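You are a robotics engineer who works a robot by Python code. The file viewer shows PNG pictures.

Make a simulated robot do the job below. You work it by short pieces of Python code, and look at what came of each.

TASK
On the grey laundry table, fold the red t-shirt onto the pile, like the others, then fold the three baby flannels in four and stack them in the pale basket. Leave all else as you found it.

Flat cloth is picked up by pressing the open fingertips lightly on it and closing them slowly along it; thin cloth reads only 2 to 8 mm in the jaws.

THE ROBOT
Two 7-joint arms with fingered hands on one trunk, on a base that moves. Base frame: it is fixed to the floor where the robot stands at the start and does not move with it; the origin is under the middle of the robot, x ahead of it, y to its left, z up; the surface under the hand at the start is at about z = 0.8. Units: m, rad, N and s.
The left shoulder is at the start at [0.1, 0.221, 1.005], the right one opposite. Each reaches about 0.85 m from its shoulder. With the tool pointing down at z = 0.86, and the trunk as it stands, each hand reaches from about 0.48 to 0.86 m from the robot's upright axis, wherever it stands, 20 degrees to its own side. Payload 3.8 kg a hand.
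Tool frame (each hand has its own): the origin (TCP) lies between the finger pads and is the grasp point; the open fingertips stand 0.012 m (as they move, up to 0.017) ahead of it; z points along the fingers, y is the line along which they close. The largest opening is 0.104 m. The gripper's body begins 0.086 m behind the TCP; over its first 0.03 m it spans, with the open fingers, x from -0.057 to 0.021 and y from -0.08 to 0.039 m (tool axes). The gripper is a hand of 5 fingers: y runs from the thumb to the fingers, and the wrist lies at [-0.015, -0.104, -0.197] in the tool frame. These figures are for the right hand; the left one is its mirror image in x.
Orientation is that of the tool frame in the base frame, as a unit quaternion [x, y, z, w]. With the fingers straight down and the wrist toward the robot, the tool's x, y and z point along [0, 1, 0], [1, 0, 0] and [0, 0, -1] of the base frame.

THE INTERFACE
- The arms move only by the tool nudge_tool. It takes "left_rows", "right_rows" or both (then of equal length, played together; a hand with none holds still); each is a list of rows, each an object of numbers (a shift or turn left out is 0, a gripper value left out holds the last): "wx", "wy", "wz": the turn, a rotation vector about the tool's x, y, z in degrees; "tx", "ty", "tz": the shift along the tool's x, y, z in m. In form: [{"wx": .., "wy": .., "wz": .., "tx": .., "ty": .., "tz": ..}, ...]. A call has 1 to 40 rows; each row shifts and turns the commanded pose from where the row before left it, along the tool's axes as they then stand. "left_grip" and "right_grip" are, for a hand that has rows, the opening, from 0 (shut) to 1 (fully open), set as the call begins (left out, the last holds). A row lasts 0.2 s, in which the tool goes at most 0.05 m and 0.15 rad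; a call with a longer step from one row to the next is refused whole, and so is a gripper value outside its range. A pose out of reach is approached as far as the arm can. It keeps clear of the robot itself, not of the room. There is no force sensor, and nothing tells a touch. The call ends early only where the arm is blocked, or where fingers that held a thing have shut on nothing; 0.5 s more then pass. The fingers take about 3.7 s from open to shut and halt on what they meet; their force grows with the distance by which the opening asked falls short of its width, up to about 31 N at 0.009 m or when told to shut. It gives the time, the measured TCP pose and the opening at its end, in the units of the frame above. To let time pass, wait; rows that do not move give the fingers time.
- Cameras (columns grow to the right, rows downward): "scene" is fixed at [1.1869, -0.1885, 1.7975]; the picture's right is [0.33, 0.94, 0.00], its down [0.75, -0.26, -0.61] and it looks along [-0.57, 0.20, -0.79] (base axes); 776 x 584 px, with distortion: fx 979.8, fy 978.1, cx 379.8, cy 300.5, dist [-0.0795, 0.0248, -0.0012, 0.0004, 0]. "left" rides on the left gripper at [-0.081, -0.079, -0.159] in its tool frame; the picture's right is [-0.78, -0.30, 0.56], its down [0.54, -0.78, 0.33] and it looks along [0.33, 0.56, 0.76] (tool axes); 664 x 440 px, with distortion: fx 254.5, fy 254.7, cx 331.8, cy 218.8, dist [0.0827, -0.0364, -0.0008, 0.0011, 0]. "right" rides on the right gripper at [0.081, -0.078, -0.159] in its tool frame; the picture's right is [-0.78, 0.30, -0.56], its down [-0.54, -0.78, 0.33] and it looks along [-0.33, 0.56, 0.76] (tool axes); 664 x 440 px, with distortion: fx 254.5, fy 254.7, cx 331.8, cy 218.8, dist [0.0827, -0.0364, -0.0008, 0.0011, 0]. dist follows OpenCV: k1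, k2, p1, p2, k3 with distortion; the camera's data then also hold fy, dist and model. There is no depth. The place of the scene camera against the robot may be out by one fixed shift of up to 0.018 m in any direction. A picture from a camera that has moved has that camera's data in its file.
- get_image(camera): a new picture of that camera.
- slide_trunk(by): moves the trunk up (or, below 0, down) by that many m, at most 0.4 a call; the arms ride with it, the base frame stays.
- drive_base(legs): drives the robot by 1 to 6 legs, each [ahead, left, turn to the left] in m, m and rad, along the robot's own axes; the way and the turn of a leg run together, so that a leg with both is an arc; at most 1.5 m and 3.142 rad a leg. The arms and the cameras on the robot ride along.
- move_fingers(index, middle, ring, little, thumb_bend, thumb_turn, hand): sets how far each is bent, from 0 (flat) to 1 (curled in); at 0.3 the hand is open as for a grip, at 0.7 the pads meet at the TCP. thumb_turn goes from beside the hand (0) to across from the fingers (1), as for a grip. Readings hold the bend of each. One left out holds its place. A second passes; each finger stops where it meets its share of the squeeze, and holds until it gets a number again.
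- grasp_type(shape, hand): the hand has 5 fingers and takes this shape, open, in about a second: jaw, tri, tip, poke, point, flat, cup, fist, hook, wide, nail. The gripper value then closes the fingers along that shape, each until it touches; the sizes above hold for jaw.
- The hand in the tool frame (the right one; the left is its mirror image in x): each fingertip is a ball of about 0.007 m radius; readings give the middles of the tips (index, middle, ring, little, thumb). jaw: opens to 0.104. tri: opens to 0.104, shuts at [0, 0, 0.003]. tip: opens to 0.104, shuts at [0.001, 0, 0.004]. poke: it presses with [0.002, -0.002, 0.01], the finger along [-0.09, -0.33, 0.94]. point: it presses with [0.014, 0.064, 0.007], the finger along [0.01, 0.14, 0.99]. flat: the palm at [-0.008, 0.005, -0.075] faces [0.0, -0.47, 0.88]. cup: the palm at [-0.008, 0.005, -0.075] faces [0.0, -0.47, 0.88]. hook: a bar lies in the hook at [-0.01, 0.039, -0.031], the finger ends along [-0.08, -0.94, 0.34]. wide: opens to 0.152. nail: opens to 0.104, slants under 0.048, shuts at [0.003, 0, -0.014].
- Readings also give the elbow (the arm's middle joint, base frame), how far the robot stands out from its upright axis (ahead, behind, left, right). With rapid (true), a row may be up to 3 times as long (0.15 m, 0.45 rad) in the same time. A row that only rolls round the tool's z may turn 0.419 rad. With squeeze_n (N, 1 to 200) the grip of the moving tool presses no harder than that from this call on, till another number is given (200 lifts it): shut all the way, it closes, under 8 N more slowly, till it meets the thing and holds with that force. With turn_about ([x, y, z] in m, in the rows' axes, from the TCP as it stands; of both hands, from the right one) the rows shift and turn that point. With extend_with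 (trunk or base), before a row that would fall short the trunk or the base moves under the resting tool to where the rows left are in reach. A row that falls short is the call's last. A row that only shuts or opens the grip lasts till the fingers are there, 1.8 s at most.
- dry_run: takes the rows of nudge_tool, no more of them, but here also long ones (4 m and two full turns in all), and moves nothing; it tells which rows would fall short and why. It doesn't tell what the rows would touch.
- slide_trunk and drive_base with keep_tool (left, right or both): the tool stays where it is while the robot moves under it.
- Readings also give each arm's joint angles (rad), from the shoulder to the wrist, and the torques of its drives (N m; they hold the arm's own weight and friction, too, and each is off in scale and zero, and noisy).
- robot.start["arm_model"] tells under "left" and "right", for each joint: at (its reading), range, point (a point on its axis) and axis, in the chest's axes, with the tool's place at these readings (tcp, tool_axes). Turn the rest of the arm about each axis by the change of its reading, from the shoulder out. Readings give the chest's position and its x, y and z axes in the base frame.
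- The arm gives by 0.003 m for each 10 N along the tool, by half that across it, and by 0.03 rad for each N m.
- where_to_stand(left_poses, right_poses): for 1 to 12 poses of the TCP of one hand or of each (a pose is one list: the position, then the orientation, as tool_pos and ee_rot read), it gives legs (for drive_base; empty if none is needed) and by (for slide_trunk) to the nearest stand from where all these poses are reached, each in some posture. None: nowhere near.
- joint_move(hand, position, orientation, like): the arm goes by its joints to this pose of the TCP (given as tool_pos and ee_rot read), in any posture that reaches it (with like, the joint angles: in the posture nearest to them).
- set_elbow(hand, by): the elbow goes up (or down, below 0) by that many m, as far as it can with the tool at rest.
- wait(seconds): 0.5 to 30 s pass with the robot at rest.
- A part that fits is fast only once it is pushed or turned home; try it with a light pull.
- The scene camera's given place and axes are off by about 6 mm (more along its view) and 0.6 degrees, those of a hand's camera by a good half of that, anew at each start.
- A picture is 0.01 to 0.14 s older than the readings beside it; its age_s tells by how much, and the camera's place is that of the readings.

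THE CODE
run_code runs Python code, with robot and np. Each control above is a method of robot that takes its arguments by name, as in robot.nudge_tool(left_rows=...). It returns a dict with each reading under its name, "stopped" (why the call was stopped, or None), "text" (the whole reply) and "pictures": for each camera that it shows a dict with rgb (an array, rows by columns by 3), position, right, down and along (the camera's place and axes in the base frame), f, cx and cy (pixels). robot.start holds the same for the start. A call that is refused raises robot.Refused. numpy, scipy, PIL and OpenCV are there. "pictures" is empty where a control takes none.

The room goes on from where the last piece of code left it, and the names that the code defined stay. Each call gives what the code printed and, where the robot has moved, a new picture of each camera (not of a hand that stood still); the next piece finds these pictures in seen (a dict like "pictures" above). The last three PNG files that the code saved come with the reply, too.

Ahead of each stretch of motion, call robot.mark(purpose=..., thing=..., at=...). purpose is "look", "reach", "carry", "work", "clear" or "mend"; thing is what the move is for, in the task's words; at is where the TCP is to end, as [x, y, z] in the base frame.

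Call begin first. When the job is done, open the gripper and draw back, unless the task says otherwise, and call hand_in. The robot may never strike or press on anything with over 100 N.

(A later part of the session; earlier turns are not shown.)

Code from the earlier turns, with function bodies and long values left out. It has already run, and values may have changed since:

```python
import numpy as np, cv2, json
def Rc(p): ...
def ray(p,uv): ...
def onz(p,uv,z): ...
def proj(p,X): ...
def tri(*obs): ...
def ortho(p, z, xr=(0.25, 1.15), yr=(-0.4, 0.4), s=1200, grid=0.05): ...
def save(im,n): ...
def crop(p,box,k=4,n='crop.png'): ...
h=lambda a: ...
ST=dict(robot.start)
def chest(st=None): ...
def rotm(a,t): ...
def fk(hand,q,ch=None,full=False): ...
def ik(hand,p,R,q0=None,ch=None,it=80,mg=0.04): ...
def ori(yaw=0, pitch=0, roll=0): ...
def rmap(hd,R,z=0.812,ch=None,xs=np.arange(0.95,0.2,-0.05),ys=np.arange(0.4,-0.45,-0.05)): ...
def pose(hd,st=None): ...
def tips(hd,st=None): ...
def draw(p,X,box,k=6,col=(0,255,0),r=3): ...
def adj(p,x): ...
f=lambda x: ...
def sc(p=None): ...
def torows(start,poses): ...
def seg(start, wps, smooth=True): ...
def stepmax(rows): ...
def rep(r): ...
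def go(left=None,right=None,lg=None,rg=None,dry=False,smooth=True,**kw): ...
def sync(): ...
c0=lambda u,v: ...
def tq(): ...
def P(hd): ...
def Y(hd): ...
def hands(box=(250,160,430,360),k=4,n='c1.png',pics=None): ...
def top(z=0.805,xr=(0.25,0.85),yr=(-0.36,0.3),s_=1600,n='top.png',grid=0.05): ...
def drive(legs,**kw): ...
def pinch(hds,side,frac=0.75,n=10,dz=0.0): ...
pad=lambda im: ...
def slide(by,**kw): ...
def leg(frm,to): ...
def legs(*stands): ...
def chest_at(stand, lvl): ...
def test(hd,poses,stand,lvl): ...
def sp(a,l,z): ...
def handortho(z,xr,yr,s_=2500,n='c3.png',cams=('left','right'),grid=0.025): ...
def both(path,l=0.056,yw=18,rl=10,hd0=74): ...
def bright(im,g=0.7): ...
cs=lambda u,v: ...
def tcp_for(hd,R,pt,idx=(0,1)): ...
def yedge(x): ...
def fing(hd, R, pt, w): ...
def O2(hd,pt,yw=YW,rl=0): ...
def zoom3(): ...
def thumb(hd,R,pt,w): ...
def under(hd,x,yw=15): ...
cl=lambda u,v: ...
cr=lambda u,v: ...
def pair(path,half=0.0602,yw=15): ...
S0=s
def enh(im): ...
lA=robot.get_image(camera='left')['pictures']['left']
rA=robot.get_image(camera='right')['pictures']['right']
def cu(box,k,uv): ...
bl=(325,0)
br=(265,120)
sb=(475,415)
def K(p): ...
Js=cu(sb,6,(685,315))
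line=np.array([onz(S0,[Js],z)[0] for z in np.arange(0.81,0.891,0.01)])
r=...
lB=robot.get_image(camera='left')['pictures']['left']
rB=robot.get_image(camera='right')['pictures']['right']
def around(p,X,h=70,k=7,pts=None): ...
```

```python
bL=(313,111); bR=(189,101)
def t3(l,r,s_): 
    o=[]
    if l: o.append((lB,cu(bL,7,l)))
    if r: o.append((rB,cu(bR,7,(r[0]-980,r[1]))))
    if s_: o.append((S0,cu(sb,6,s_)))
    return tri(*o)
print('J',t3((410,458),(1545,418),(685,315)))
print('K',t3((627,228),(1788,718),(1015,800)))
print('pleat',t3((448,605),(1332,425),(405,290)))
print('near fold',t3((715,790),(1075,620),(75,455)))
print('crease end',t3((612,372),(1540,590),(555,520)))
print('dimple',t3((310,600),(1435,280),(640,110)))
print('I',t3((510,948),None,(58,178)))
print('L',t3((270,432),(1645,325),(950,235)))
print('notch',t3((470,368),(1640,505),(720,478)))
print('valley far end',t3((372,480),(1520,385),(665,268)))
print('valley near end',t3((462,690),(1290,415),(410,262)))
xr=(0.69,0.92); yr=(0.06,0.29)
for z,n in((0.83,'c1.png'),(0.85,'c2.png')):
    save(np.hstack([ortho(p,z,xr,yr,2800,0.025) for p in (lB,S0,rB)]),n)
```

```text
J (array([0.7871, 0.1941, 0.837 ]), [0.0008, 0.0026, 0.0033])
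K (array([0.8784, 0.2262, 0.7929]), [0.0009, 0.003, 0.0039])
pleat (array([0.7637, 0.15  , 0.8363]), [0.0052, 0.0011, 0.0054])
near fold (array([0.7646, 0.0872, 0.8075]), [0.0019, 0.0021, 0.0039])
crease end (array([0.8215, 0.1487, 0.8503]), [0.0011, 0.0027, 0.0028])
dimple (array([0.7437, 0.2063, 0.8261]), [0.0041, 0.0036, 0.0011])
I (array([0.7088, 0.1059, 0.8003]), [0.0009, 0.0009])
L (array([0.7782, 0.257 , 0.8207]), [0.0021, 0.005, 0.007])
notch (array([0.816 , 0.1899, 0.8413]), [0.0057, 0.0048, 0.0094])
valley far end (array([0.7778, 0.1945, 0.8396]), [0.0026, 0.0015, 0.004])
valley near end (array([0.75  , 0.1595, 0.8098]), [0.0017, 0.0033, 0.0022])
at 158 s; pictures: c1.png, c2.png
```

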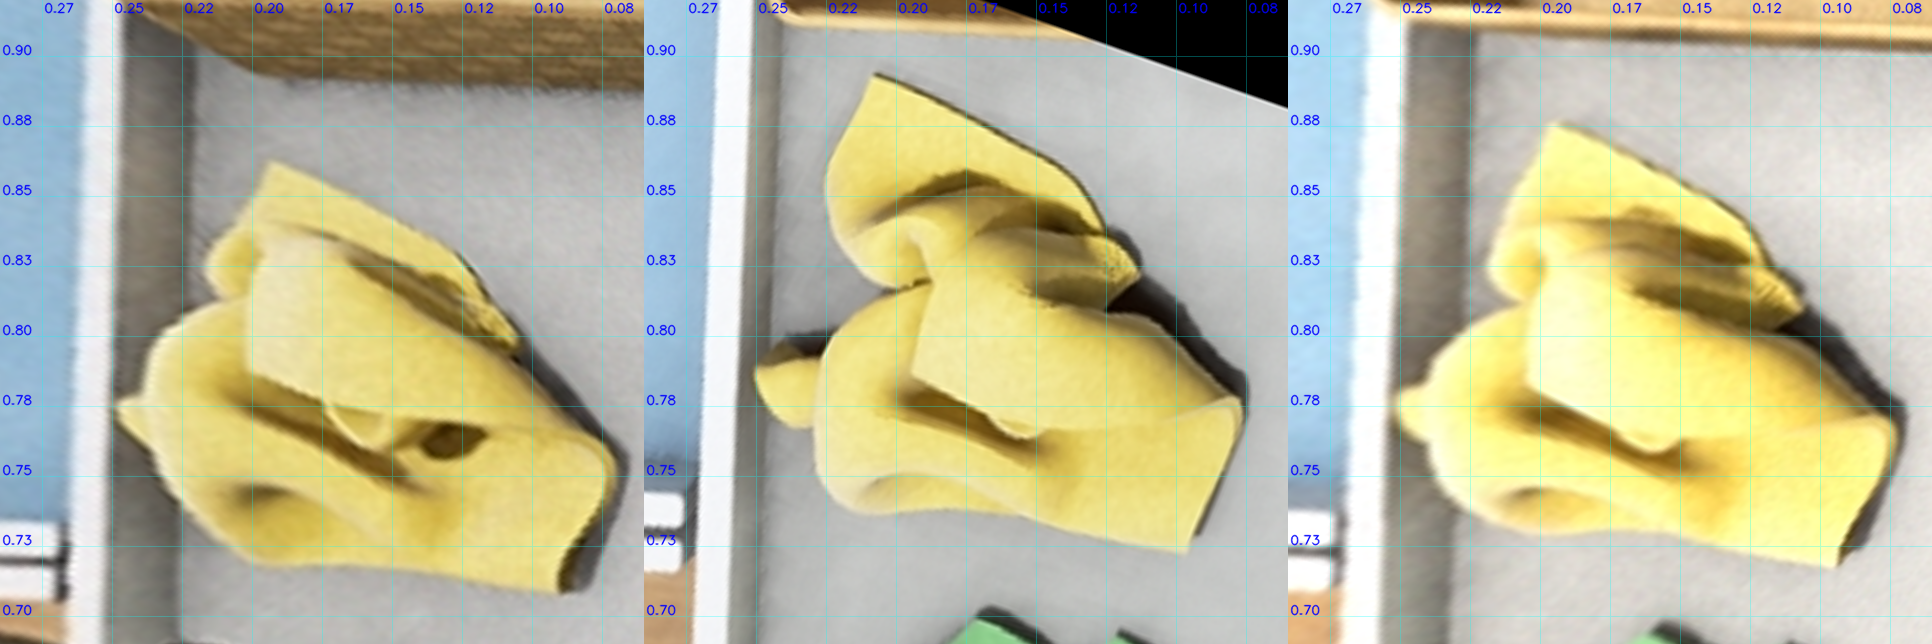

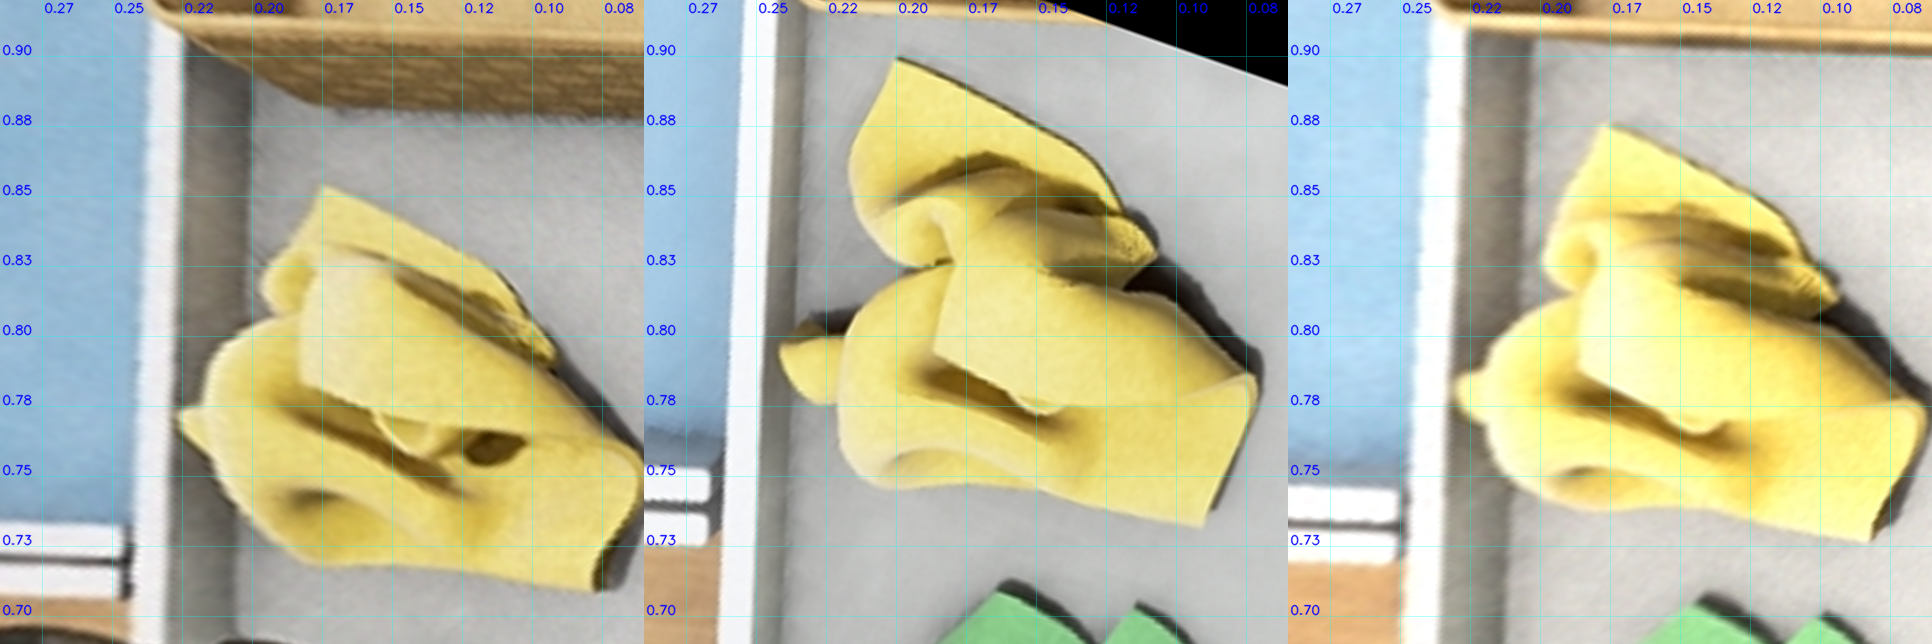

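```python
def elbow(hd,by):
    r=robot.set_elbow(hand=hd,by=by); ST.update({k:v for k,v in r.items() if k!='pictures'}); print(hd,r['stopped'],ST[hd+'_elbow'],ST[hd+'_joint angles'],ST['time_s']); return r
r=elbow('right',0.09)
Rw=[((0.84,0.12,0.96),ori(115,2),4),((0.797,0.175,0.895),ori(120,0),4)]
Lw=[((0.62,0.0,0.93),ori(55,18),8)]
r=go(left=Lw,right=Rw,dry=True)
```

```text
right None [1.1697, -0.275, 1.0021] [1.522, 0.707, -0.756, 1.848, 1.056, -1.597, 0.517] 159.9
{'left_rows': array([0.012, 0.04 ]), 'right_rows': array([0.042, 0.035])}
every row is in reach
left fingertips at the last pose, as now bent (base frame): [[0.637, 0.016, 0.932], [0.623, 0.025, 0.932], [0.609, 0.034, 0.936], [0.595, 0.041, 0.948], [0.608, -0.015, 0.92]]
right fingertips at the last pose, as now bent (base frame): [[0.782, 0.191, 0.89], [0.797, 0.2, 0.89], [0.811, 0.209, 0.894], [0.823, 0.218, 0.906], [0.809, 0.157, 0.891]]
at 160 s; pictures: scene
```

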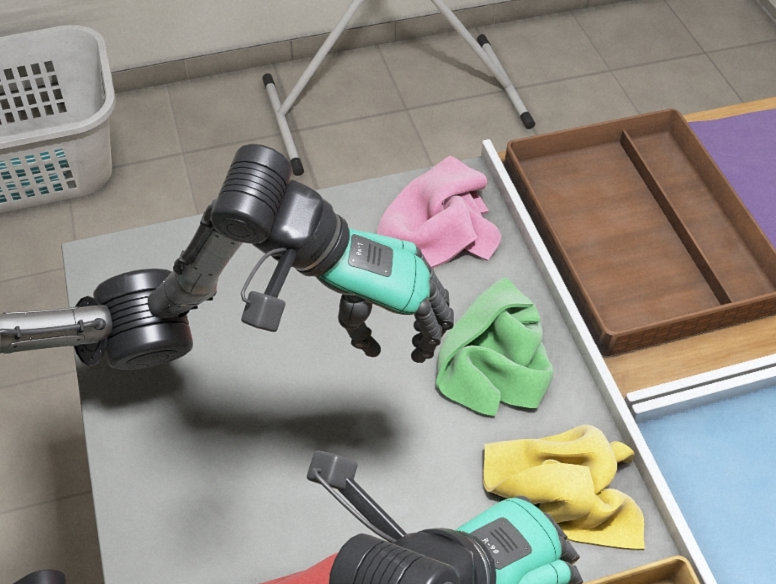

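```python
r=elbow('left',0.09)
robot.mark(purpose='reach',thing='yellow flannel',at=[0.795,0.178,0.85])
r=go(left=Lw,right=Rw,lg=0.034/0.104,rg=0.036/0.104)
print(ST['left_elbow'],ST['right_elbow'])
lC=robot.get_image(camera='left')['pictures']['left']; rC=robot.get_image(camera='right')['pictures']['right']
save(np.hstack([around(lC,(0.79,0.17,0.85),pts=line),around(rC,(0.79,0.18,0.85),pts=line)]),'c2.png')
```

```text
left None [0.3872, -0.236, 1.005] [1.546, 0.682, -0.789, 1.901, 1.051, -1.627, 0.597] 161.3
t 164.0 stopped None base [0.7619, -0.5722, 1.526]
  left [0.6195 0.0015 0.9292] dev mm [-0.5  1.5 -0.8] deg [0.2 0.2 0. ] w 0.0334 [0.57, 0.57, 0.57, 0.57, 0.58, 1.0]
  right [0.7974 0.1758 0.8932] dev mm [ 0.4  0.8 -1.8] deg [-0.2 -0.1  0. ] w 0.036 [0.56, 0.56, 0.56, 0.56, 0.56, 1.0]
[0.302, -0.3409, 0.9638] [0.9848, -0.206, 1.0271]
box (299, 88, 439, 228) k 7
box (231, 194, 371, 334) k 7
at 164 s; pictures: scene, right, left, c2.png
```

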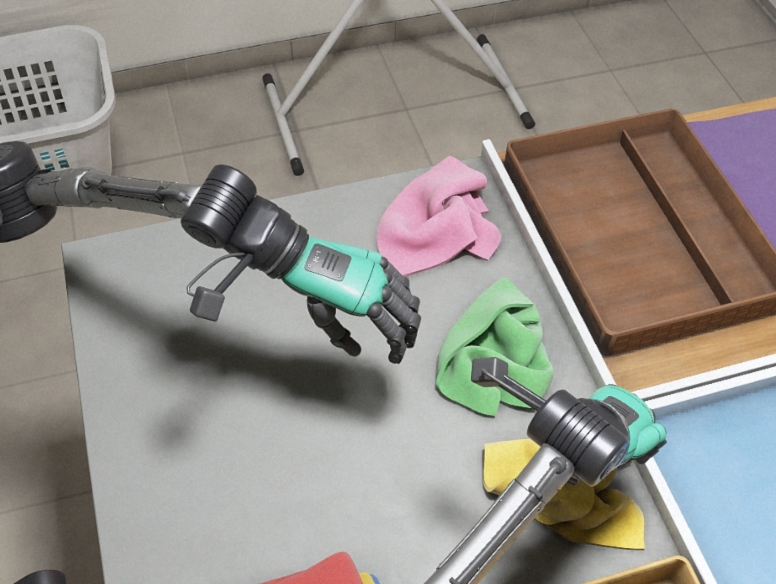

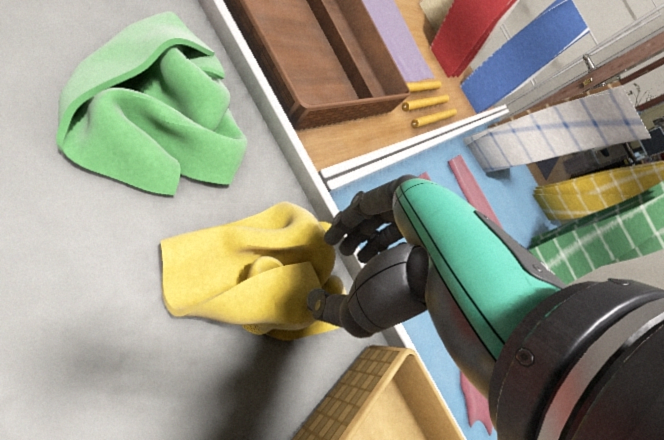

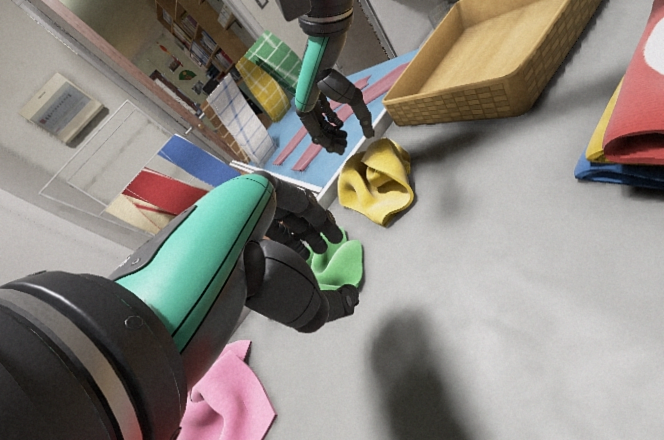

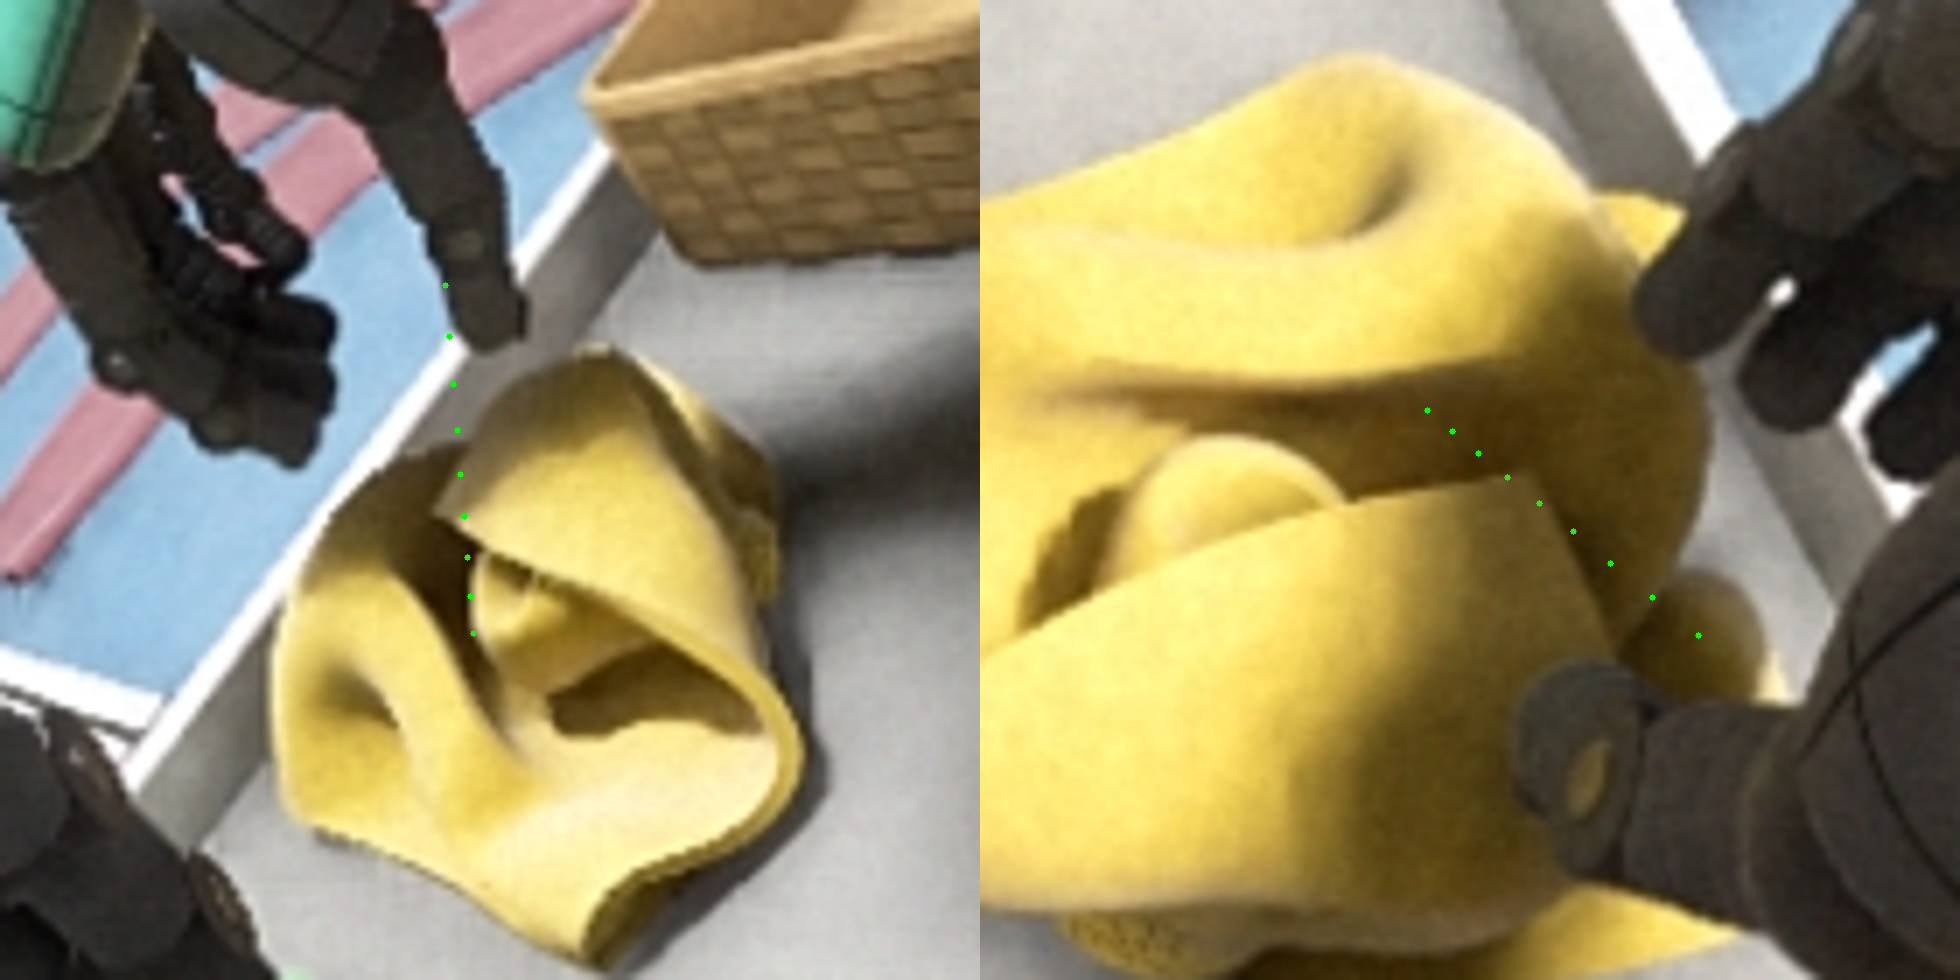

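```python
bL=(299,88); bR=(231,194)
print('J',tri((lC,cu(bL,7,(437,512))),(rC,cu(bR,7,(1530-980,475)))), tri((lC,cu(bL,7,(437,512))),(rC,cu(bR,7,(1530-980,475))),(S0,Js),(rB,cu((189,101),7,(1545-980,418)))))
print('hem at pleat',tri((lC,cu(bL,7,(500,552))),(rC,cu(bR,7,(1350-980,505)))))
print('thumb',tri((lC,cu(bL,7,(490,318))),(rC,cu(bR,7,(1565-980,715)))),'index',tri((lC,cu(bL,7,(290,435))),(rC,cu(bR,7,(1680-980,310)))))
print(tips('right').round(4))
save(np.hstack([around(lC,(0.79,0.17,0.85),pts=tips('right')),around(rC,(0.79,0.18,0.85),pts=tips('right'))]),'c2.png')
```

```text
J (array([0.7907, 0.1934, 0.844 ]), [0.0024, 0.0024]) (array([0.7899, 0.1909, 0.8445]), [0.0031, 0.0026, 0.0033, 0.0033])
hem at pleat (array([0.7822, 0.1698, 0.84  ]), [0.0004, 0.0004])
thumb (array([0.8086, 0.1576, 0.8838]), [0.0016, 0.0016]) index (array([0.7798, 0.2014, 0.882 ]), [0.0035, 0.0035])
[[0.7794 0.1943 0.8896]
 [0.7942 0.2029 0.8895]
 [0.8086 0.2122 0.8931]
 [0.8203 0.2223 0.9056]
 [0.8103 0.1532 0.8907]]
box (299, 88, 439, 228) k 7
box (231, 194, 371, 334) k 7
at 164 s; pictures: c2.png
```

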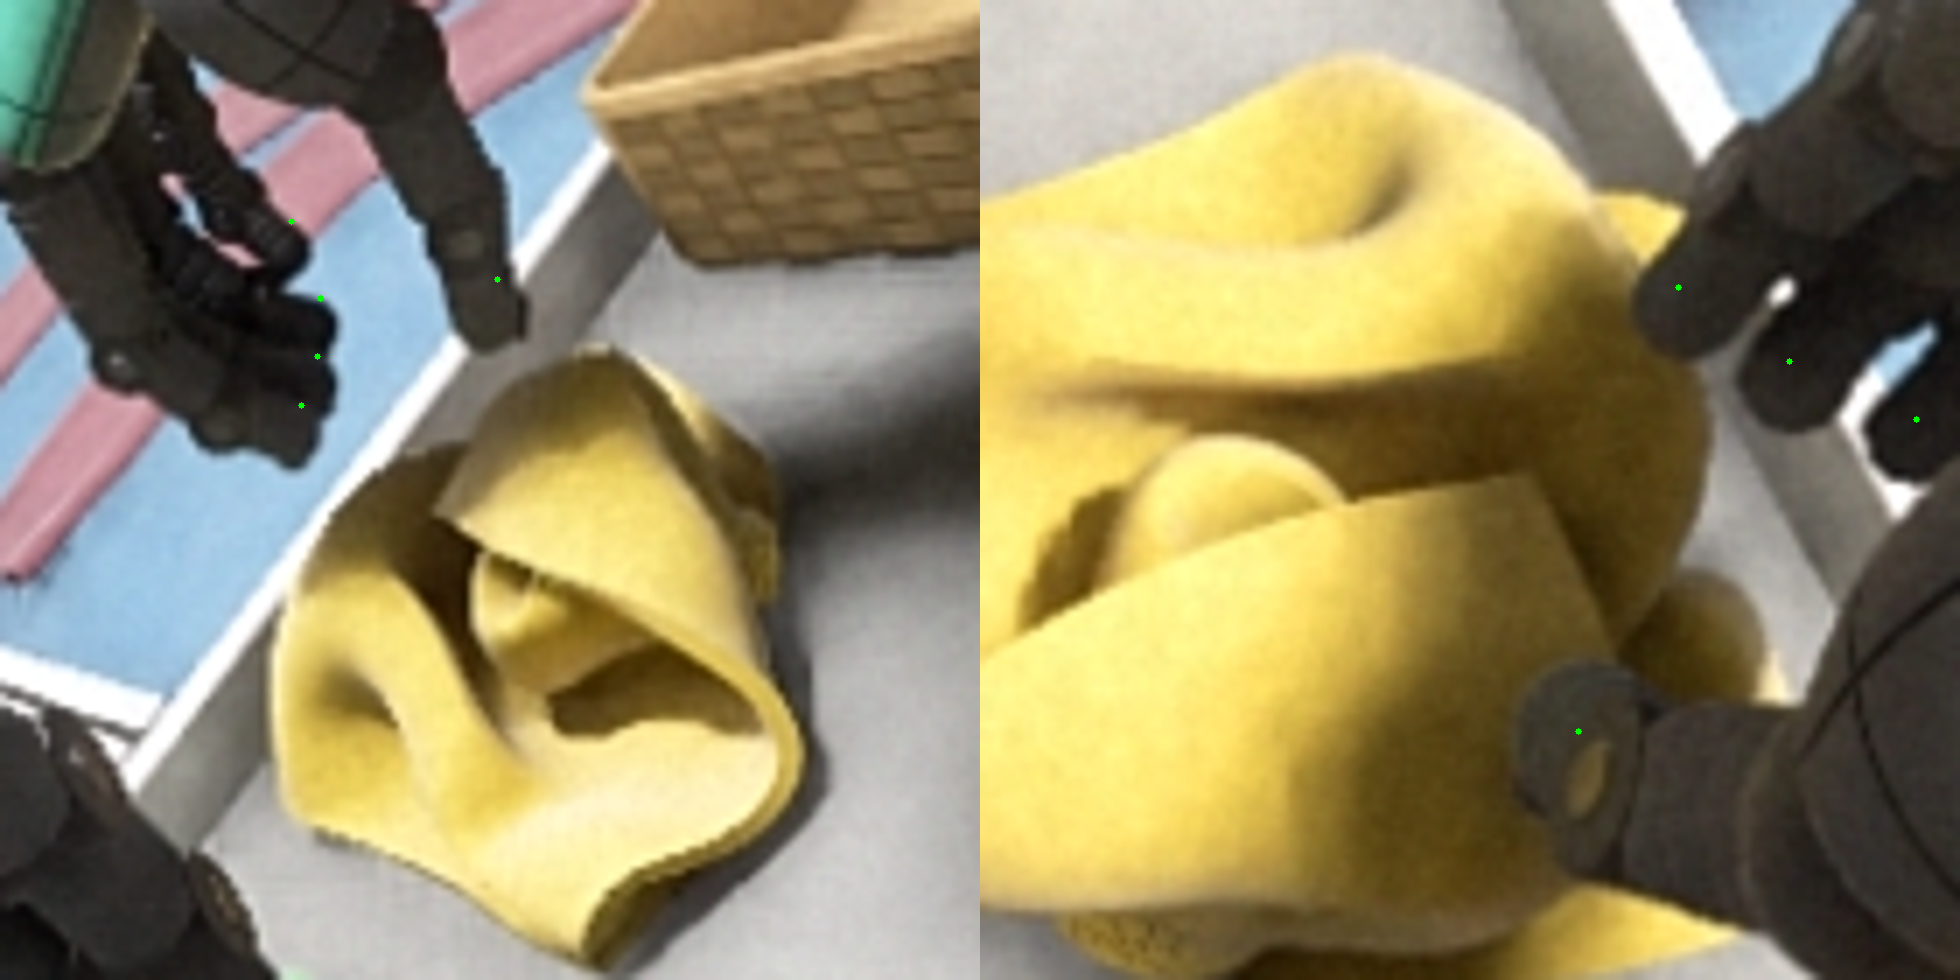

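```python
Rj=ori(122,-12); w=0.029
pj=fing('right',Rj,(0.783,0.1975,0.8445),w); print(pj, pj+Rj@np.array([0,-w/2-0.007,0.003]))
Rw=[(pj+[0,0.001,0.02],Rj,3),(pj,Rj,3)]
r=go(right=Rw,dry=True)
if 'every row is in reach' in r['text']:
    r=go(right=Rw,rg=w/0.104)
    print(tips('right').round(4),ST['right_joint angles'])
    lC=robot.get_image(camera='left')['pictures']['left']; rC=robot.get_image(camera='right')['pictures']['right']
    save(np.hstack([around(lC,(0.79,0.17,0.85)),bright(around(rC,(0.79,0.18,0.85)))]),'c2.png')
```

```text
[0.79375868 0.18028252 0.85239362] [0.8052335  0.16191896 0.85392928]
{'right_rows': array([0.009, 0.071])}
right hand would fall short: row 2, 3 (row 2: the arm is stretched; short by 0.007 m and 0.07 rad; the last pose is in reach with the trunk moved by -0.1 m; with extend_with the robot looks for a place from which the rows are in reach)
right fingertips at the last pose, as now bent (base frame): [[0.777, 0.198, 0.842], [0.791, 0.207, 0.842], [0.805, 0.218, 0.846], [0.815, 0.229, 0.857], [0.808, 0.159, 0.854]]
at 164 s; pictures: scene
```

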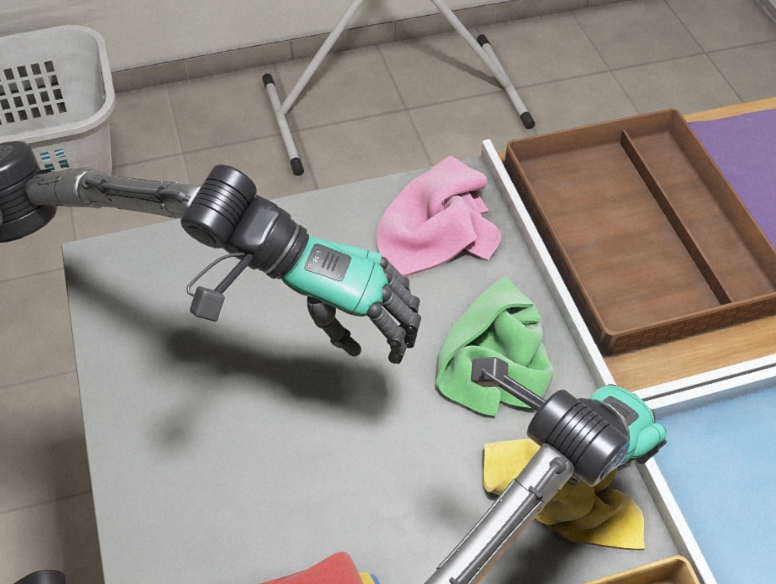

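```python
for Rj in (ori(120,-6,-5),ori(120,-3,-3),ori(120,0,0)):
    pj=fing('right',Rj,(0.783,0.1975,0.8445),w)
    Rw=[(pj+[0,0.001,0.02],Rj,3),(pj,Rj,3)]
    r=go(right=Rw,dry=True)
    if 'every row is in reach' in r['text']:
        r=go(right=Rw,rg=w/0.104)
        print(tips('right').round(4),ST['right_joint angles'])
        lC=robot.get_image(camera='left')['pictures']['left']; rC=robot.get_image(camera='right')['pictures']['right']
        save(np.hstack([around(lC,(0.79,0.17,0.85)),bright(around(rC,(0.79,0.18,0.85)))]),'c2.png')
        break
```

```text
{'right_rows': array([0.009, 0.045])}
every row is in reach
right fingertips at the last pose, as now bent (base frame): [[0.777, 0.199, 0.842], [0.791, 0.207, 0.843], [0.805, 0.217, 0.849], [0.815, 0.227, 0.862], [0.807, 0.158, 0.849]]
t 165.7 stopped None base [0.7619, -0.5722, 1.526]
  left [0.6196 0.0014 0.9288] dev mm [-0.4  1.4 -1.2] deg [0.2 0.2 0. ] w 0.0334 [0.57, 0.57, 0.57, 0.57, 0.58, 1.0]
  right [0.7938 0.1788 0.8513] dev mm [ 0.6 -0.3  1.1] deg [ 0.4  0.8 -0.4] w 0.0304 [0.59, 0.59, 0.59, 0.58, 0.58, 1.0]
[[0.7789 0.1934 0.8453]
 [0.7926 0.2034 0.846 ]
 [0.8067 0.2131 0.8517]
 [0.8171 0.2224 0.8643]
 [0.8047 0.1596 0.8509]] [1.752, -0.131, -1.101, 0.333, 1.098, -1.094, -0.164]
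box (299, 87, 439, 227) k 7
box (257, 189, 397, 329) k 7
at 166 s; pictures: scene, right, c2.png
```

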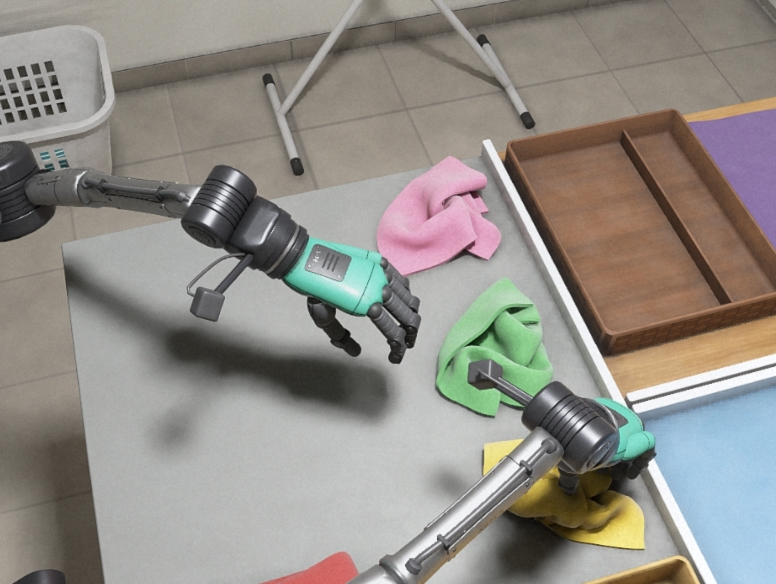

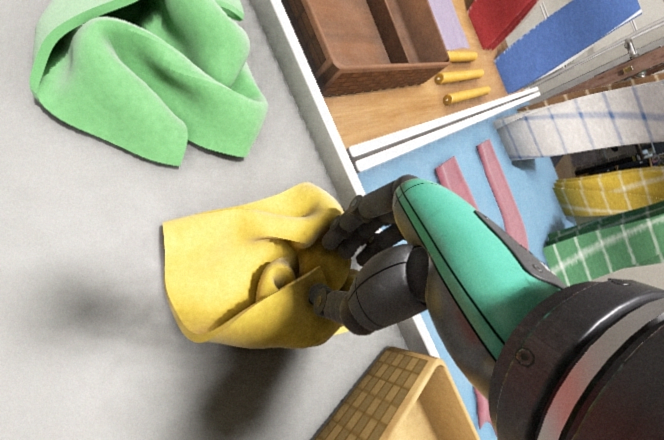

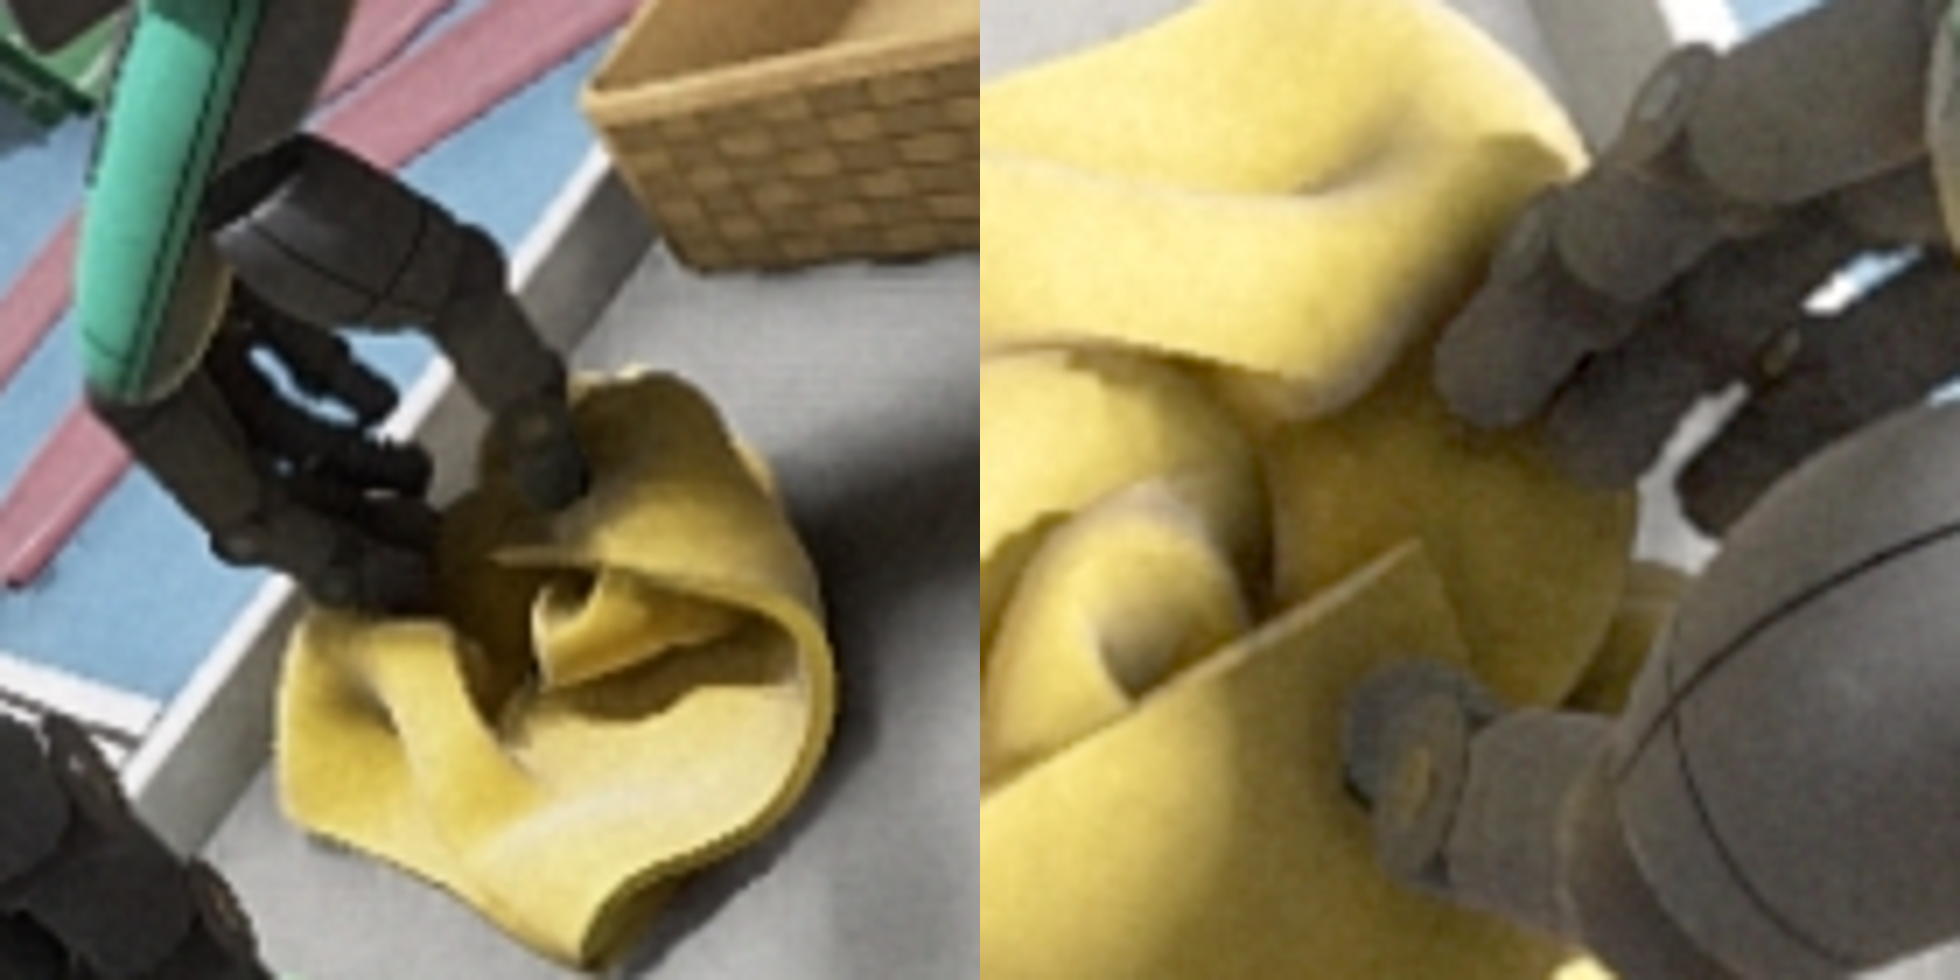

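```python
bL=(299,87); bR=(257,189)
def t2(l,r): return tri((lC,cu(bL,7,l)),(rC,cu(bR,7,(r[0]-980,r[1]))))
print('J',t2((492,555),(1418,540)),'thumb',t2((552,478),(1395,715)),'index',t2((400,580),(1485,378)))
```

```text
J (array([0.7922, 0.1841, 0.8313]), [0.0034, 0.0034]) thumb (array([0.8027, 0.1628, 0.8451]), [0.0022, 0.0022]) index (array([0.7789, 0.2003, 0.8371]), [0.0045, 0.0045])
at 166 s; pictures: none, as the robot has not moved
```

```python
def avg(c,n=5):
    ps=[robot.get_image(camera=c)['pictures'][c] for _ in range(n)]; p=dict(ps[0]); p['rgb']=np.mean([q['rgb'].astype(float) for q in ps],0).round().astype(np.uint8); return p
lC=avg('left'); rC=avg('right')
T=tips('right')
def circ(p,box,k,X,off=(0,0),rad=0.007,pts=None):
    im=bright(crop(p,box,k,None),0.55).copy()
    for x in X:
        u,v=proj(p,[x])[0]; d=np.linalg.norm(x-np.array(p['position']))
        cv2.circle(im,(int((u+off[0]+.5-box[0])*k),int((v+off[1]+.5-box[1])*k)),int(rad/d*p['f']*k),(0,255,0),1)
    if pts is not None:
        for u,v in proj(p,pts): cv2.circle(im,(int((u+off[0]+.5-box[0])*k),int((v+off[1]+.5-box[1])*k)),3,(255,0,0),-1)
    return im
ln=np.array([onz(rC,[cu(bR,7,(1418-980,540))],z)[0] for z in (0.83,0.835,0.84,0.845,0.85)]); print(ln.round(4))
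save(np.hstack([circ(lC,(335,130,405,190),14,T,(-1.7,3.5),pts=ln),circ(rC,(295,225,365,315),10,T)[:840]]),'c2.png')
```

```text
[[0.7955 0.1832 0.83  ]
 [0.7941 0.1802 0.835 ]
 [0.7927 0.1772 0.84  ]
 [0.7913 0.1743 0.845 ]
 [0.7898 0.1713 0.85  ]]
at 166 s; pictures: c2.png
```

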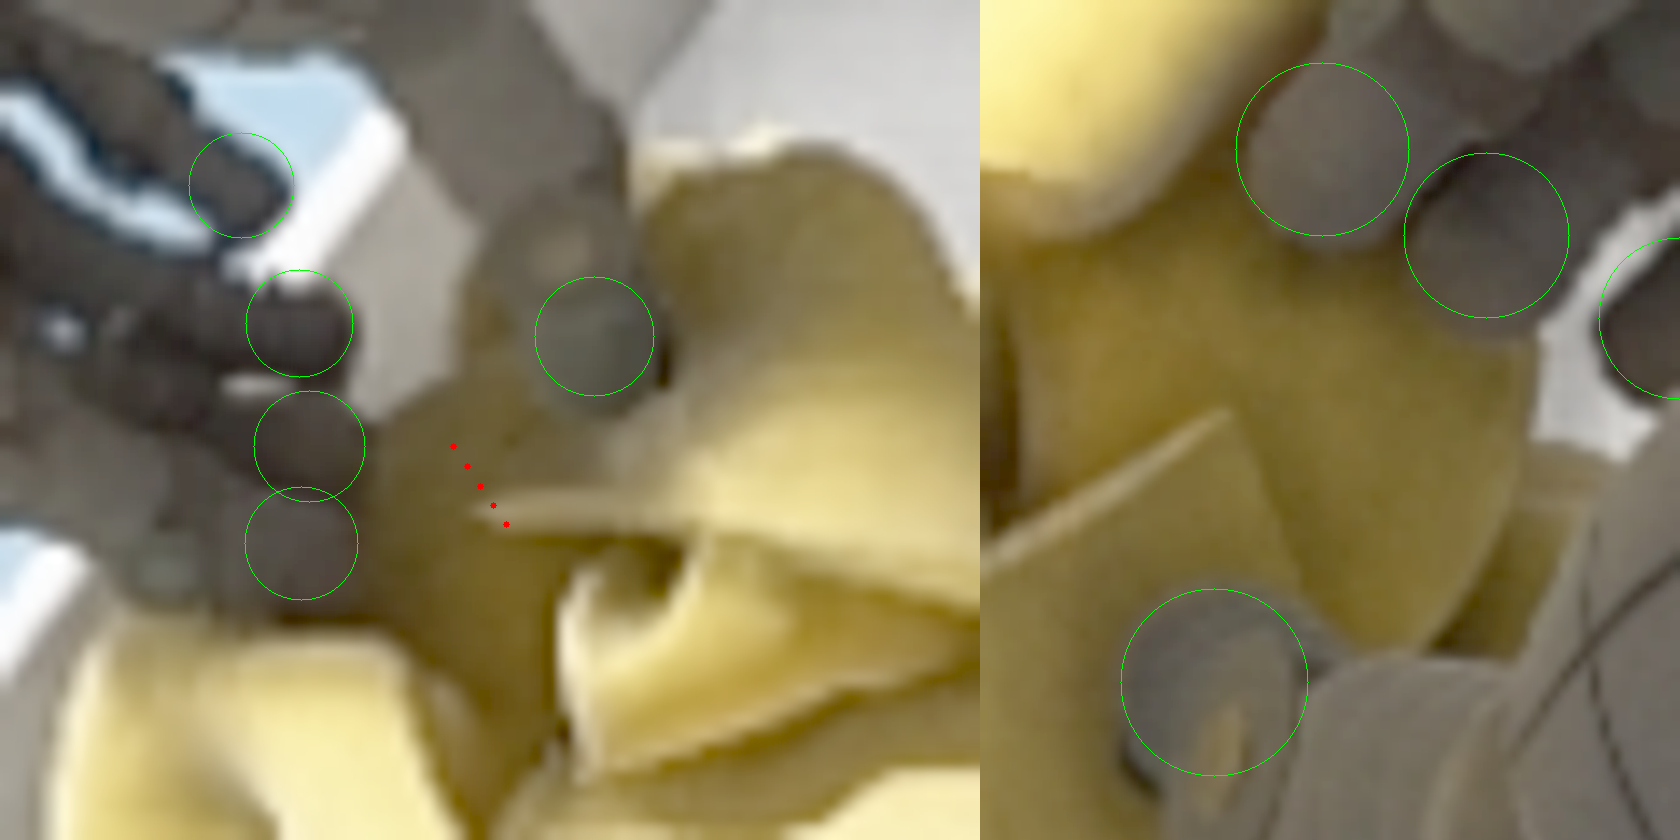

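```python
robot.mark(purpose='work',thing='yellow flannel',at=[0.79,0.14,0.90])
r=pinch(['right'],[-1],0.8,dz=-0.002)
r=go(right=[(P('right')+[0,-0.015,0.045],ori(118,0,0),3)])
lC=avg('left',2); rC=avg('right',2)
save(np.hstack([bright(around(lC,P('right')-[0,0,0.02])),bright(around(rC,P('right')-[0,0,0.02]))]),'c2.png')
```

```text
t 167.9 stopped None base [0.7619, -0.5722, 1.526]
  left [0.6195 0.0015 0.9292] dev mm [-0.5  1.5 -0.8] deg [0.2 0.2 0. ] w 0.0334 [0.57, 0.57, 0.57, 0.57, 0.58, 1.0]
  right [0.8001 0.169  0.8501] dev mm [0.8 0.3 0.6] deg [ 0.3  0.6 -0.3] w 0.0 [0.7, 0.71, 0.72, 0.72, 0.7, 1.0]
t 169.0 stopped None base [0.7619, -0.5722, 1.526]
  left [0.6195 0.0014 0.9291] dev mm [-0.5  1.4 -0.9] deg [0.2 0.2 0. ] w 0.0334 [0.57, 0.57, 0.57, 0.57, 0.58, 1.0]
  right [0.8008 0.1531 0.8948] dev mm [ 1.5 -0.6  0.3] deg [0.4 0.6 0.1] w 0.0 [0.69, 0.71, 0.71, 0.71, 0.7, 1.0]
box (301, 71, 441, 211) k 7
box (244, 198, 384, 338) k 7
at 170 s; pictures: scene, right, c2.png
```

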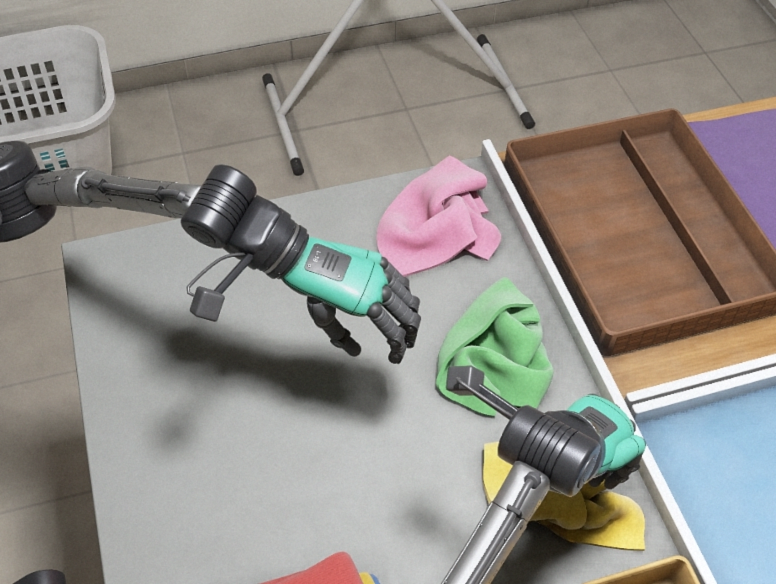

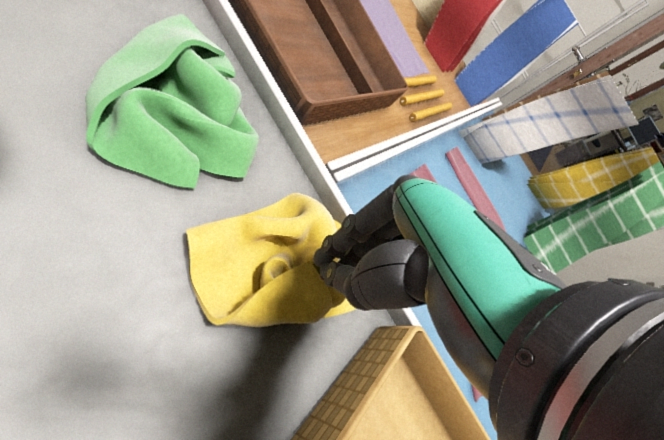

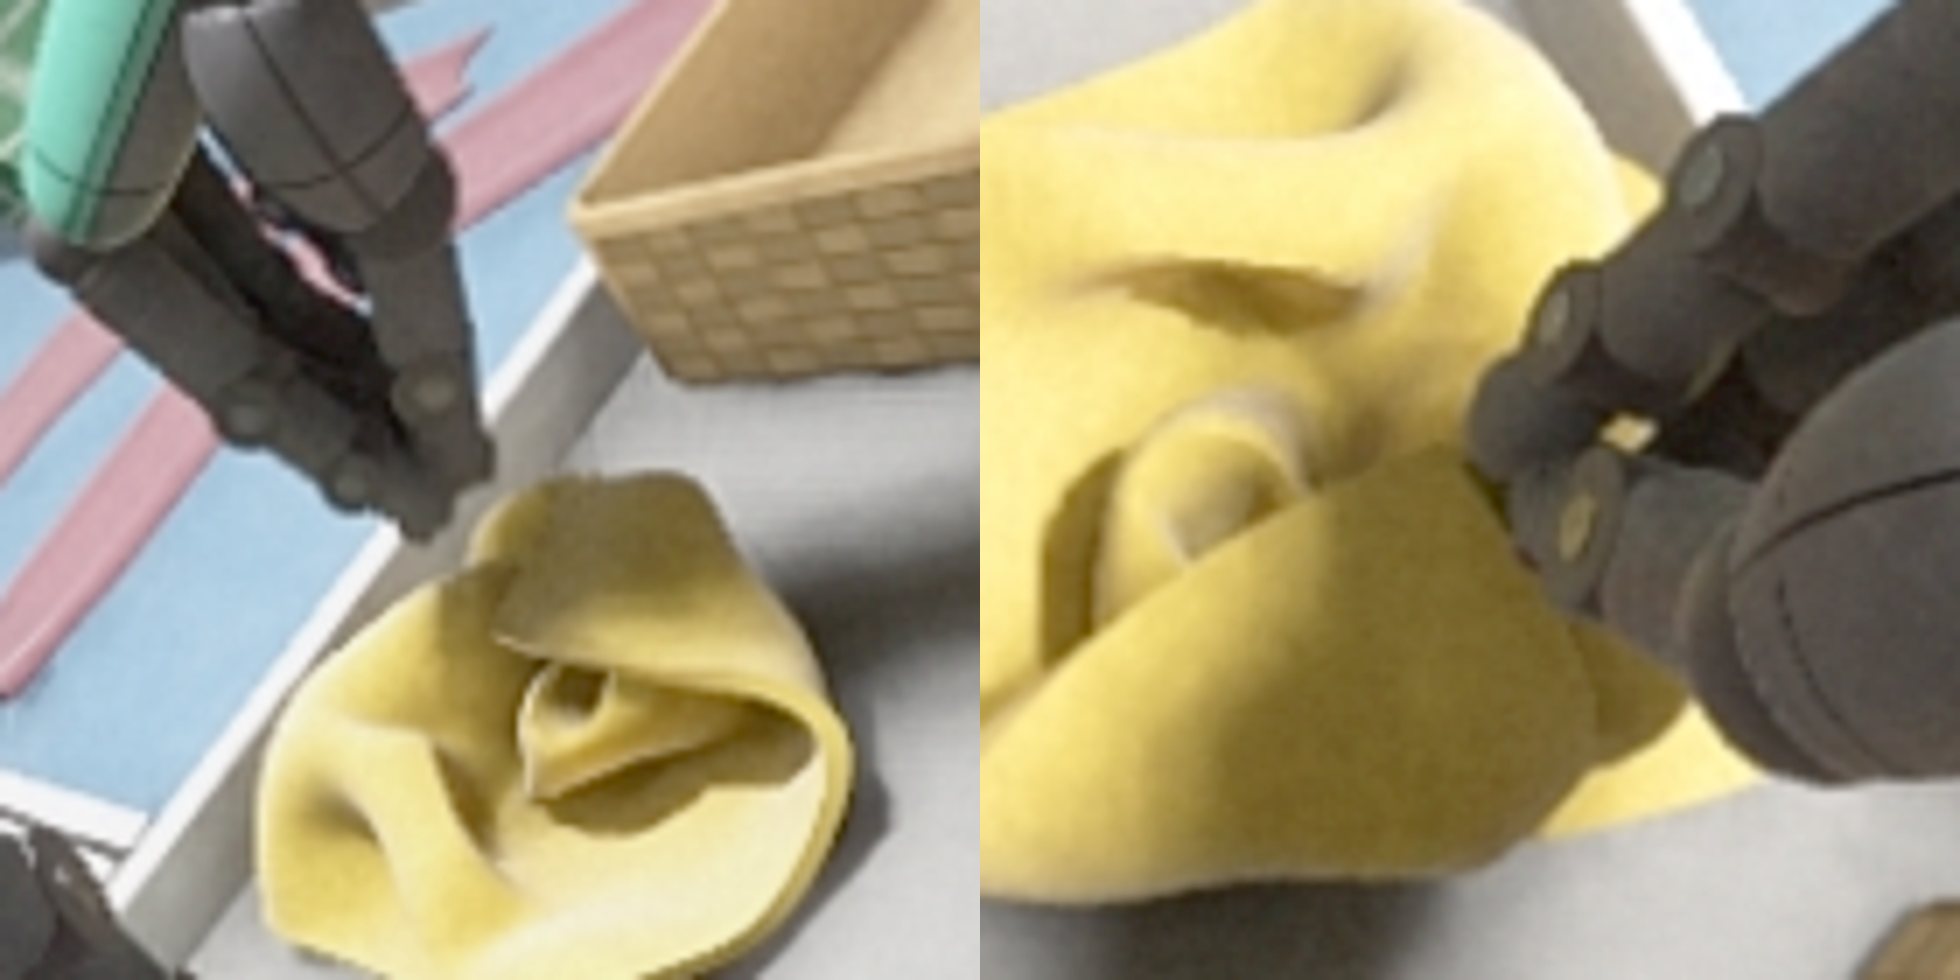

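```python
Rl=ori(20,45); w=0.046
pl=thumb('left',Rl,(0.725,0.115,0.858),w); print(pl)
Lw=[((0.65,0.04,0.925),ori(42,28),4),(pl,Rl,5)]
Rw=[((0.87,0.11,0.95),ori(122,3),3),((0.93,0.04,0.97),ori(125,8),4)]
r=go(left=Lw,right=Rw,dry=True)
if 'every row is in reach' in r['text']:
    robot.mark(purpose='mend',thing='yellow flannel',at=[float(v) for v in pl])
    r=go(left=Lw,right=Rw,lg=w/0.104,rg=0.034/0.104)
    print(ST['left_elbow'],ST['right_elbow'],ST['left_joint angles'])
    lC=avg('left',3); rC=avg('right',3); sC=sc(avg('scene',3)); c_=(0.775,0.15,0.84)
    save(np.hstack([bright(around(lC,c_,90,5),0.8),bright(around(rC,c_,75,6),0.8)]),'c2.png'); save(around(sC,c_,110,5),'c3.png')
```

```text
[0.7429405  0.12152981 0.88133452]
{'left_rows': array([0.033, 0.097]), 'right_rows': array([0.038, 0.029])}
every row is in reach
left fingertips at the last pose, as now bent (base frame): [[0.763, 0.124, 0.894], [0.757, 0.14, 0.894], [0.75, 0.155, 0.898], [0.737, 0.167, 0.907], [0.728, 0.118, 0.861]]
right fingertips at the last pose, as now bent (base frame): [[0.923, 0.038, 0.964], [0.941, 0.048, 0.965], [0.953, 0.058, 0.969], [0.966, 0.066, 0.981], [0.934, 0.038, 0.966]]
t 172.6 stopped None base [0.7619, -0.5722, 1.526]
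  left [0.7424 0.1233 0.8794] dev mm [-0.5  1.8 -1.9] deg [-0.   0.3 -0.1] w 0.045 [0.52, 0.52, 0.52, 0.52, 0.53, 1.0]
  right [0.933  0.04   0.9679] dev mm [ 3.   0.  -2.1] deg [ 0.4  0.9 -0.3] w 0.0334 [0.56, 0.57, 0.57, 0.57, 0.57, 1.0]
[0.4551, -0.2501, 0.8941] [1.201, -0.302, 1.011] [1.122, 0.4, -0.532, 1.138, 1.897, -0.977, -1.187]
box (265, 193, 445, 373) k 5
box (194, 93, 344, 243) k 6
box (438, 355, 658, 575) k 5
at 173 s; pictures: scene, right, left, c2.png, c3.png
```

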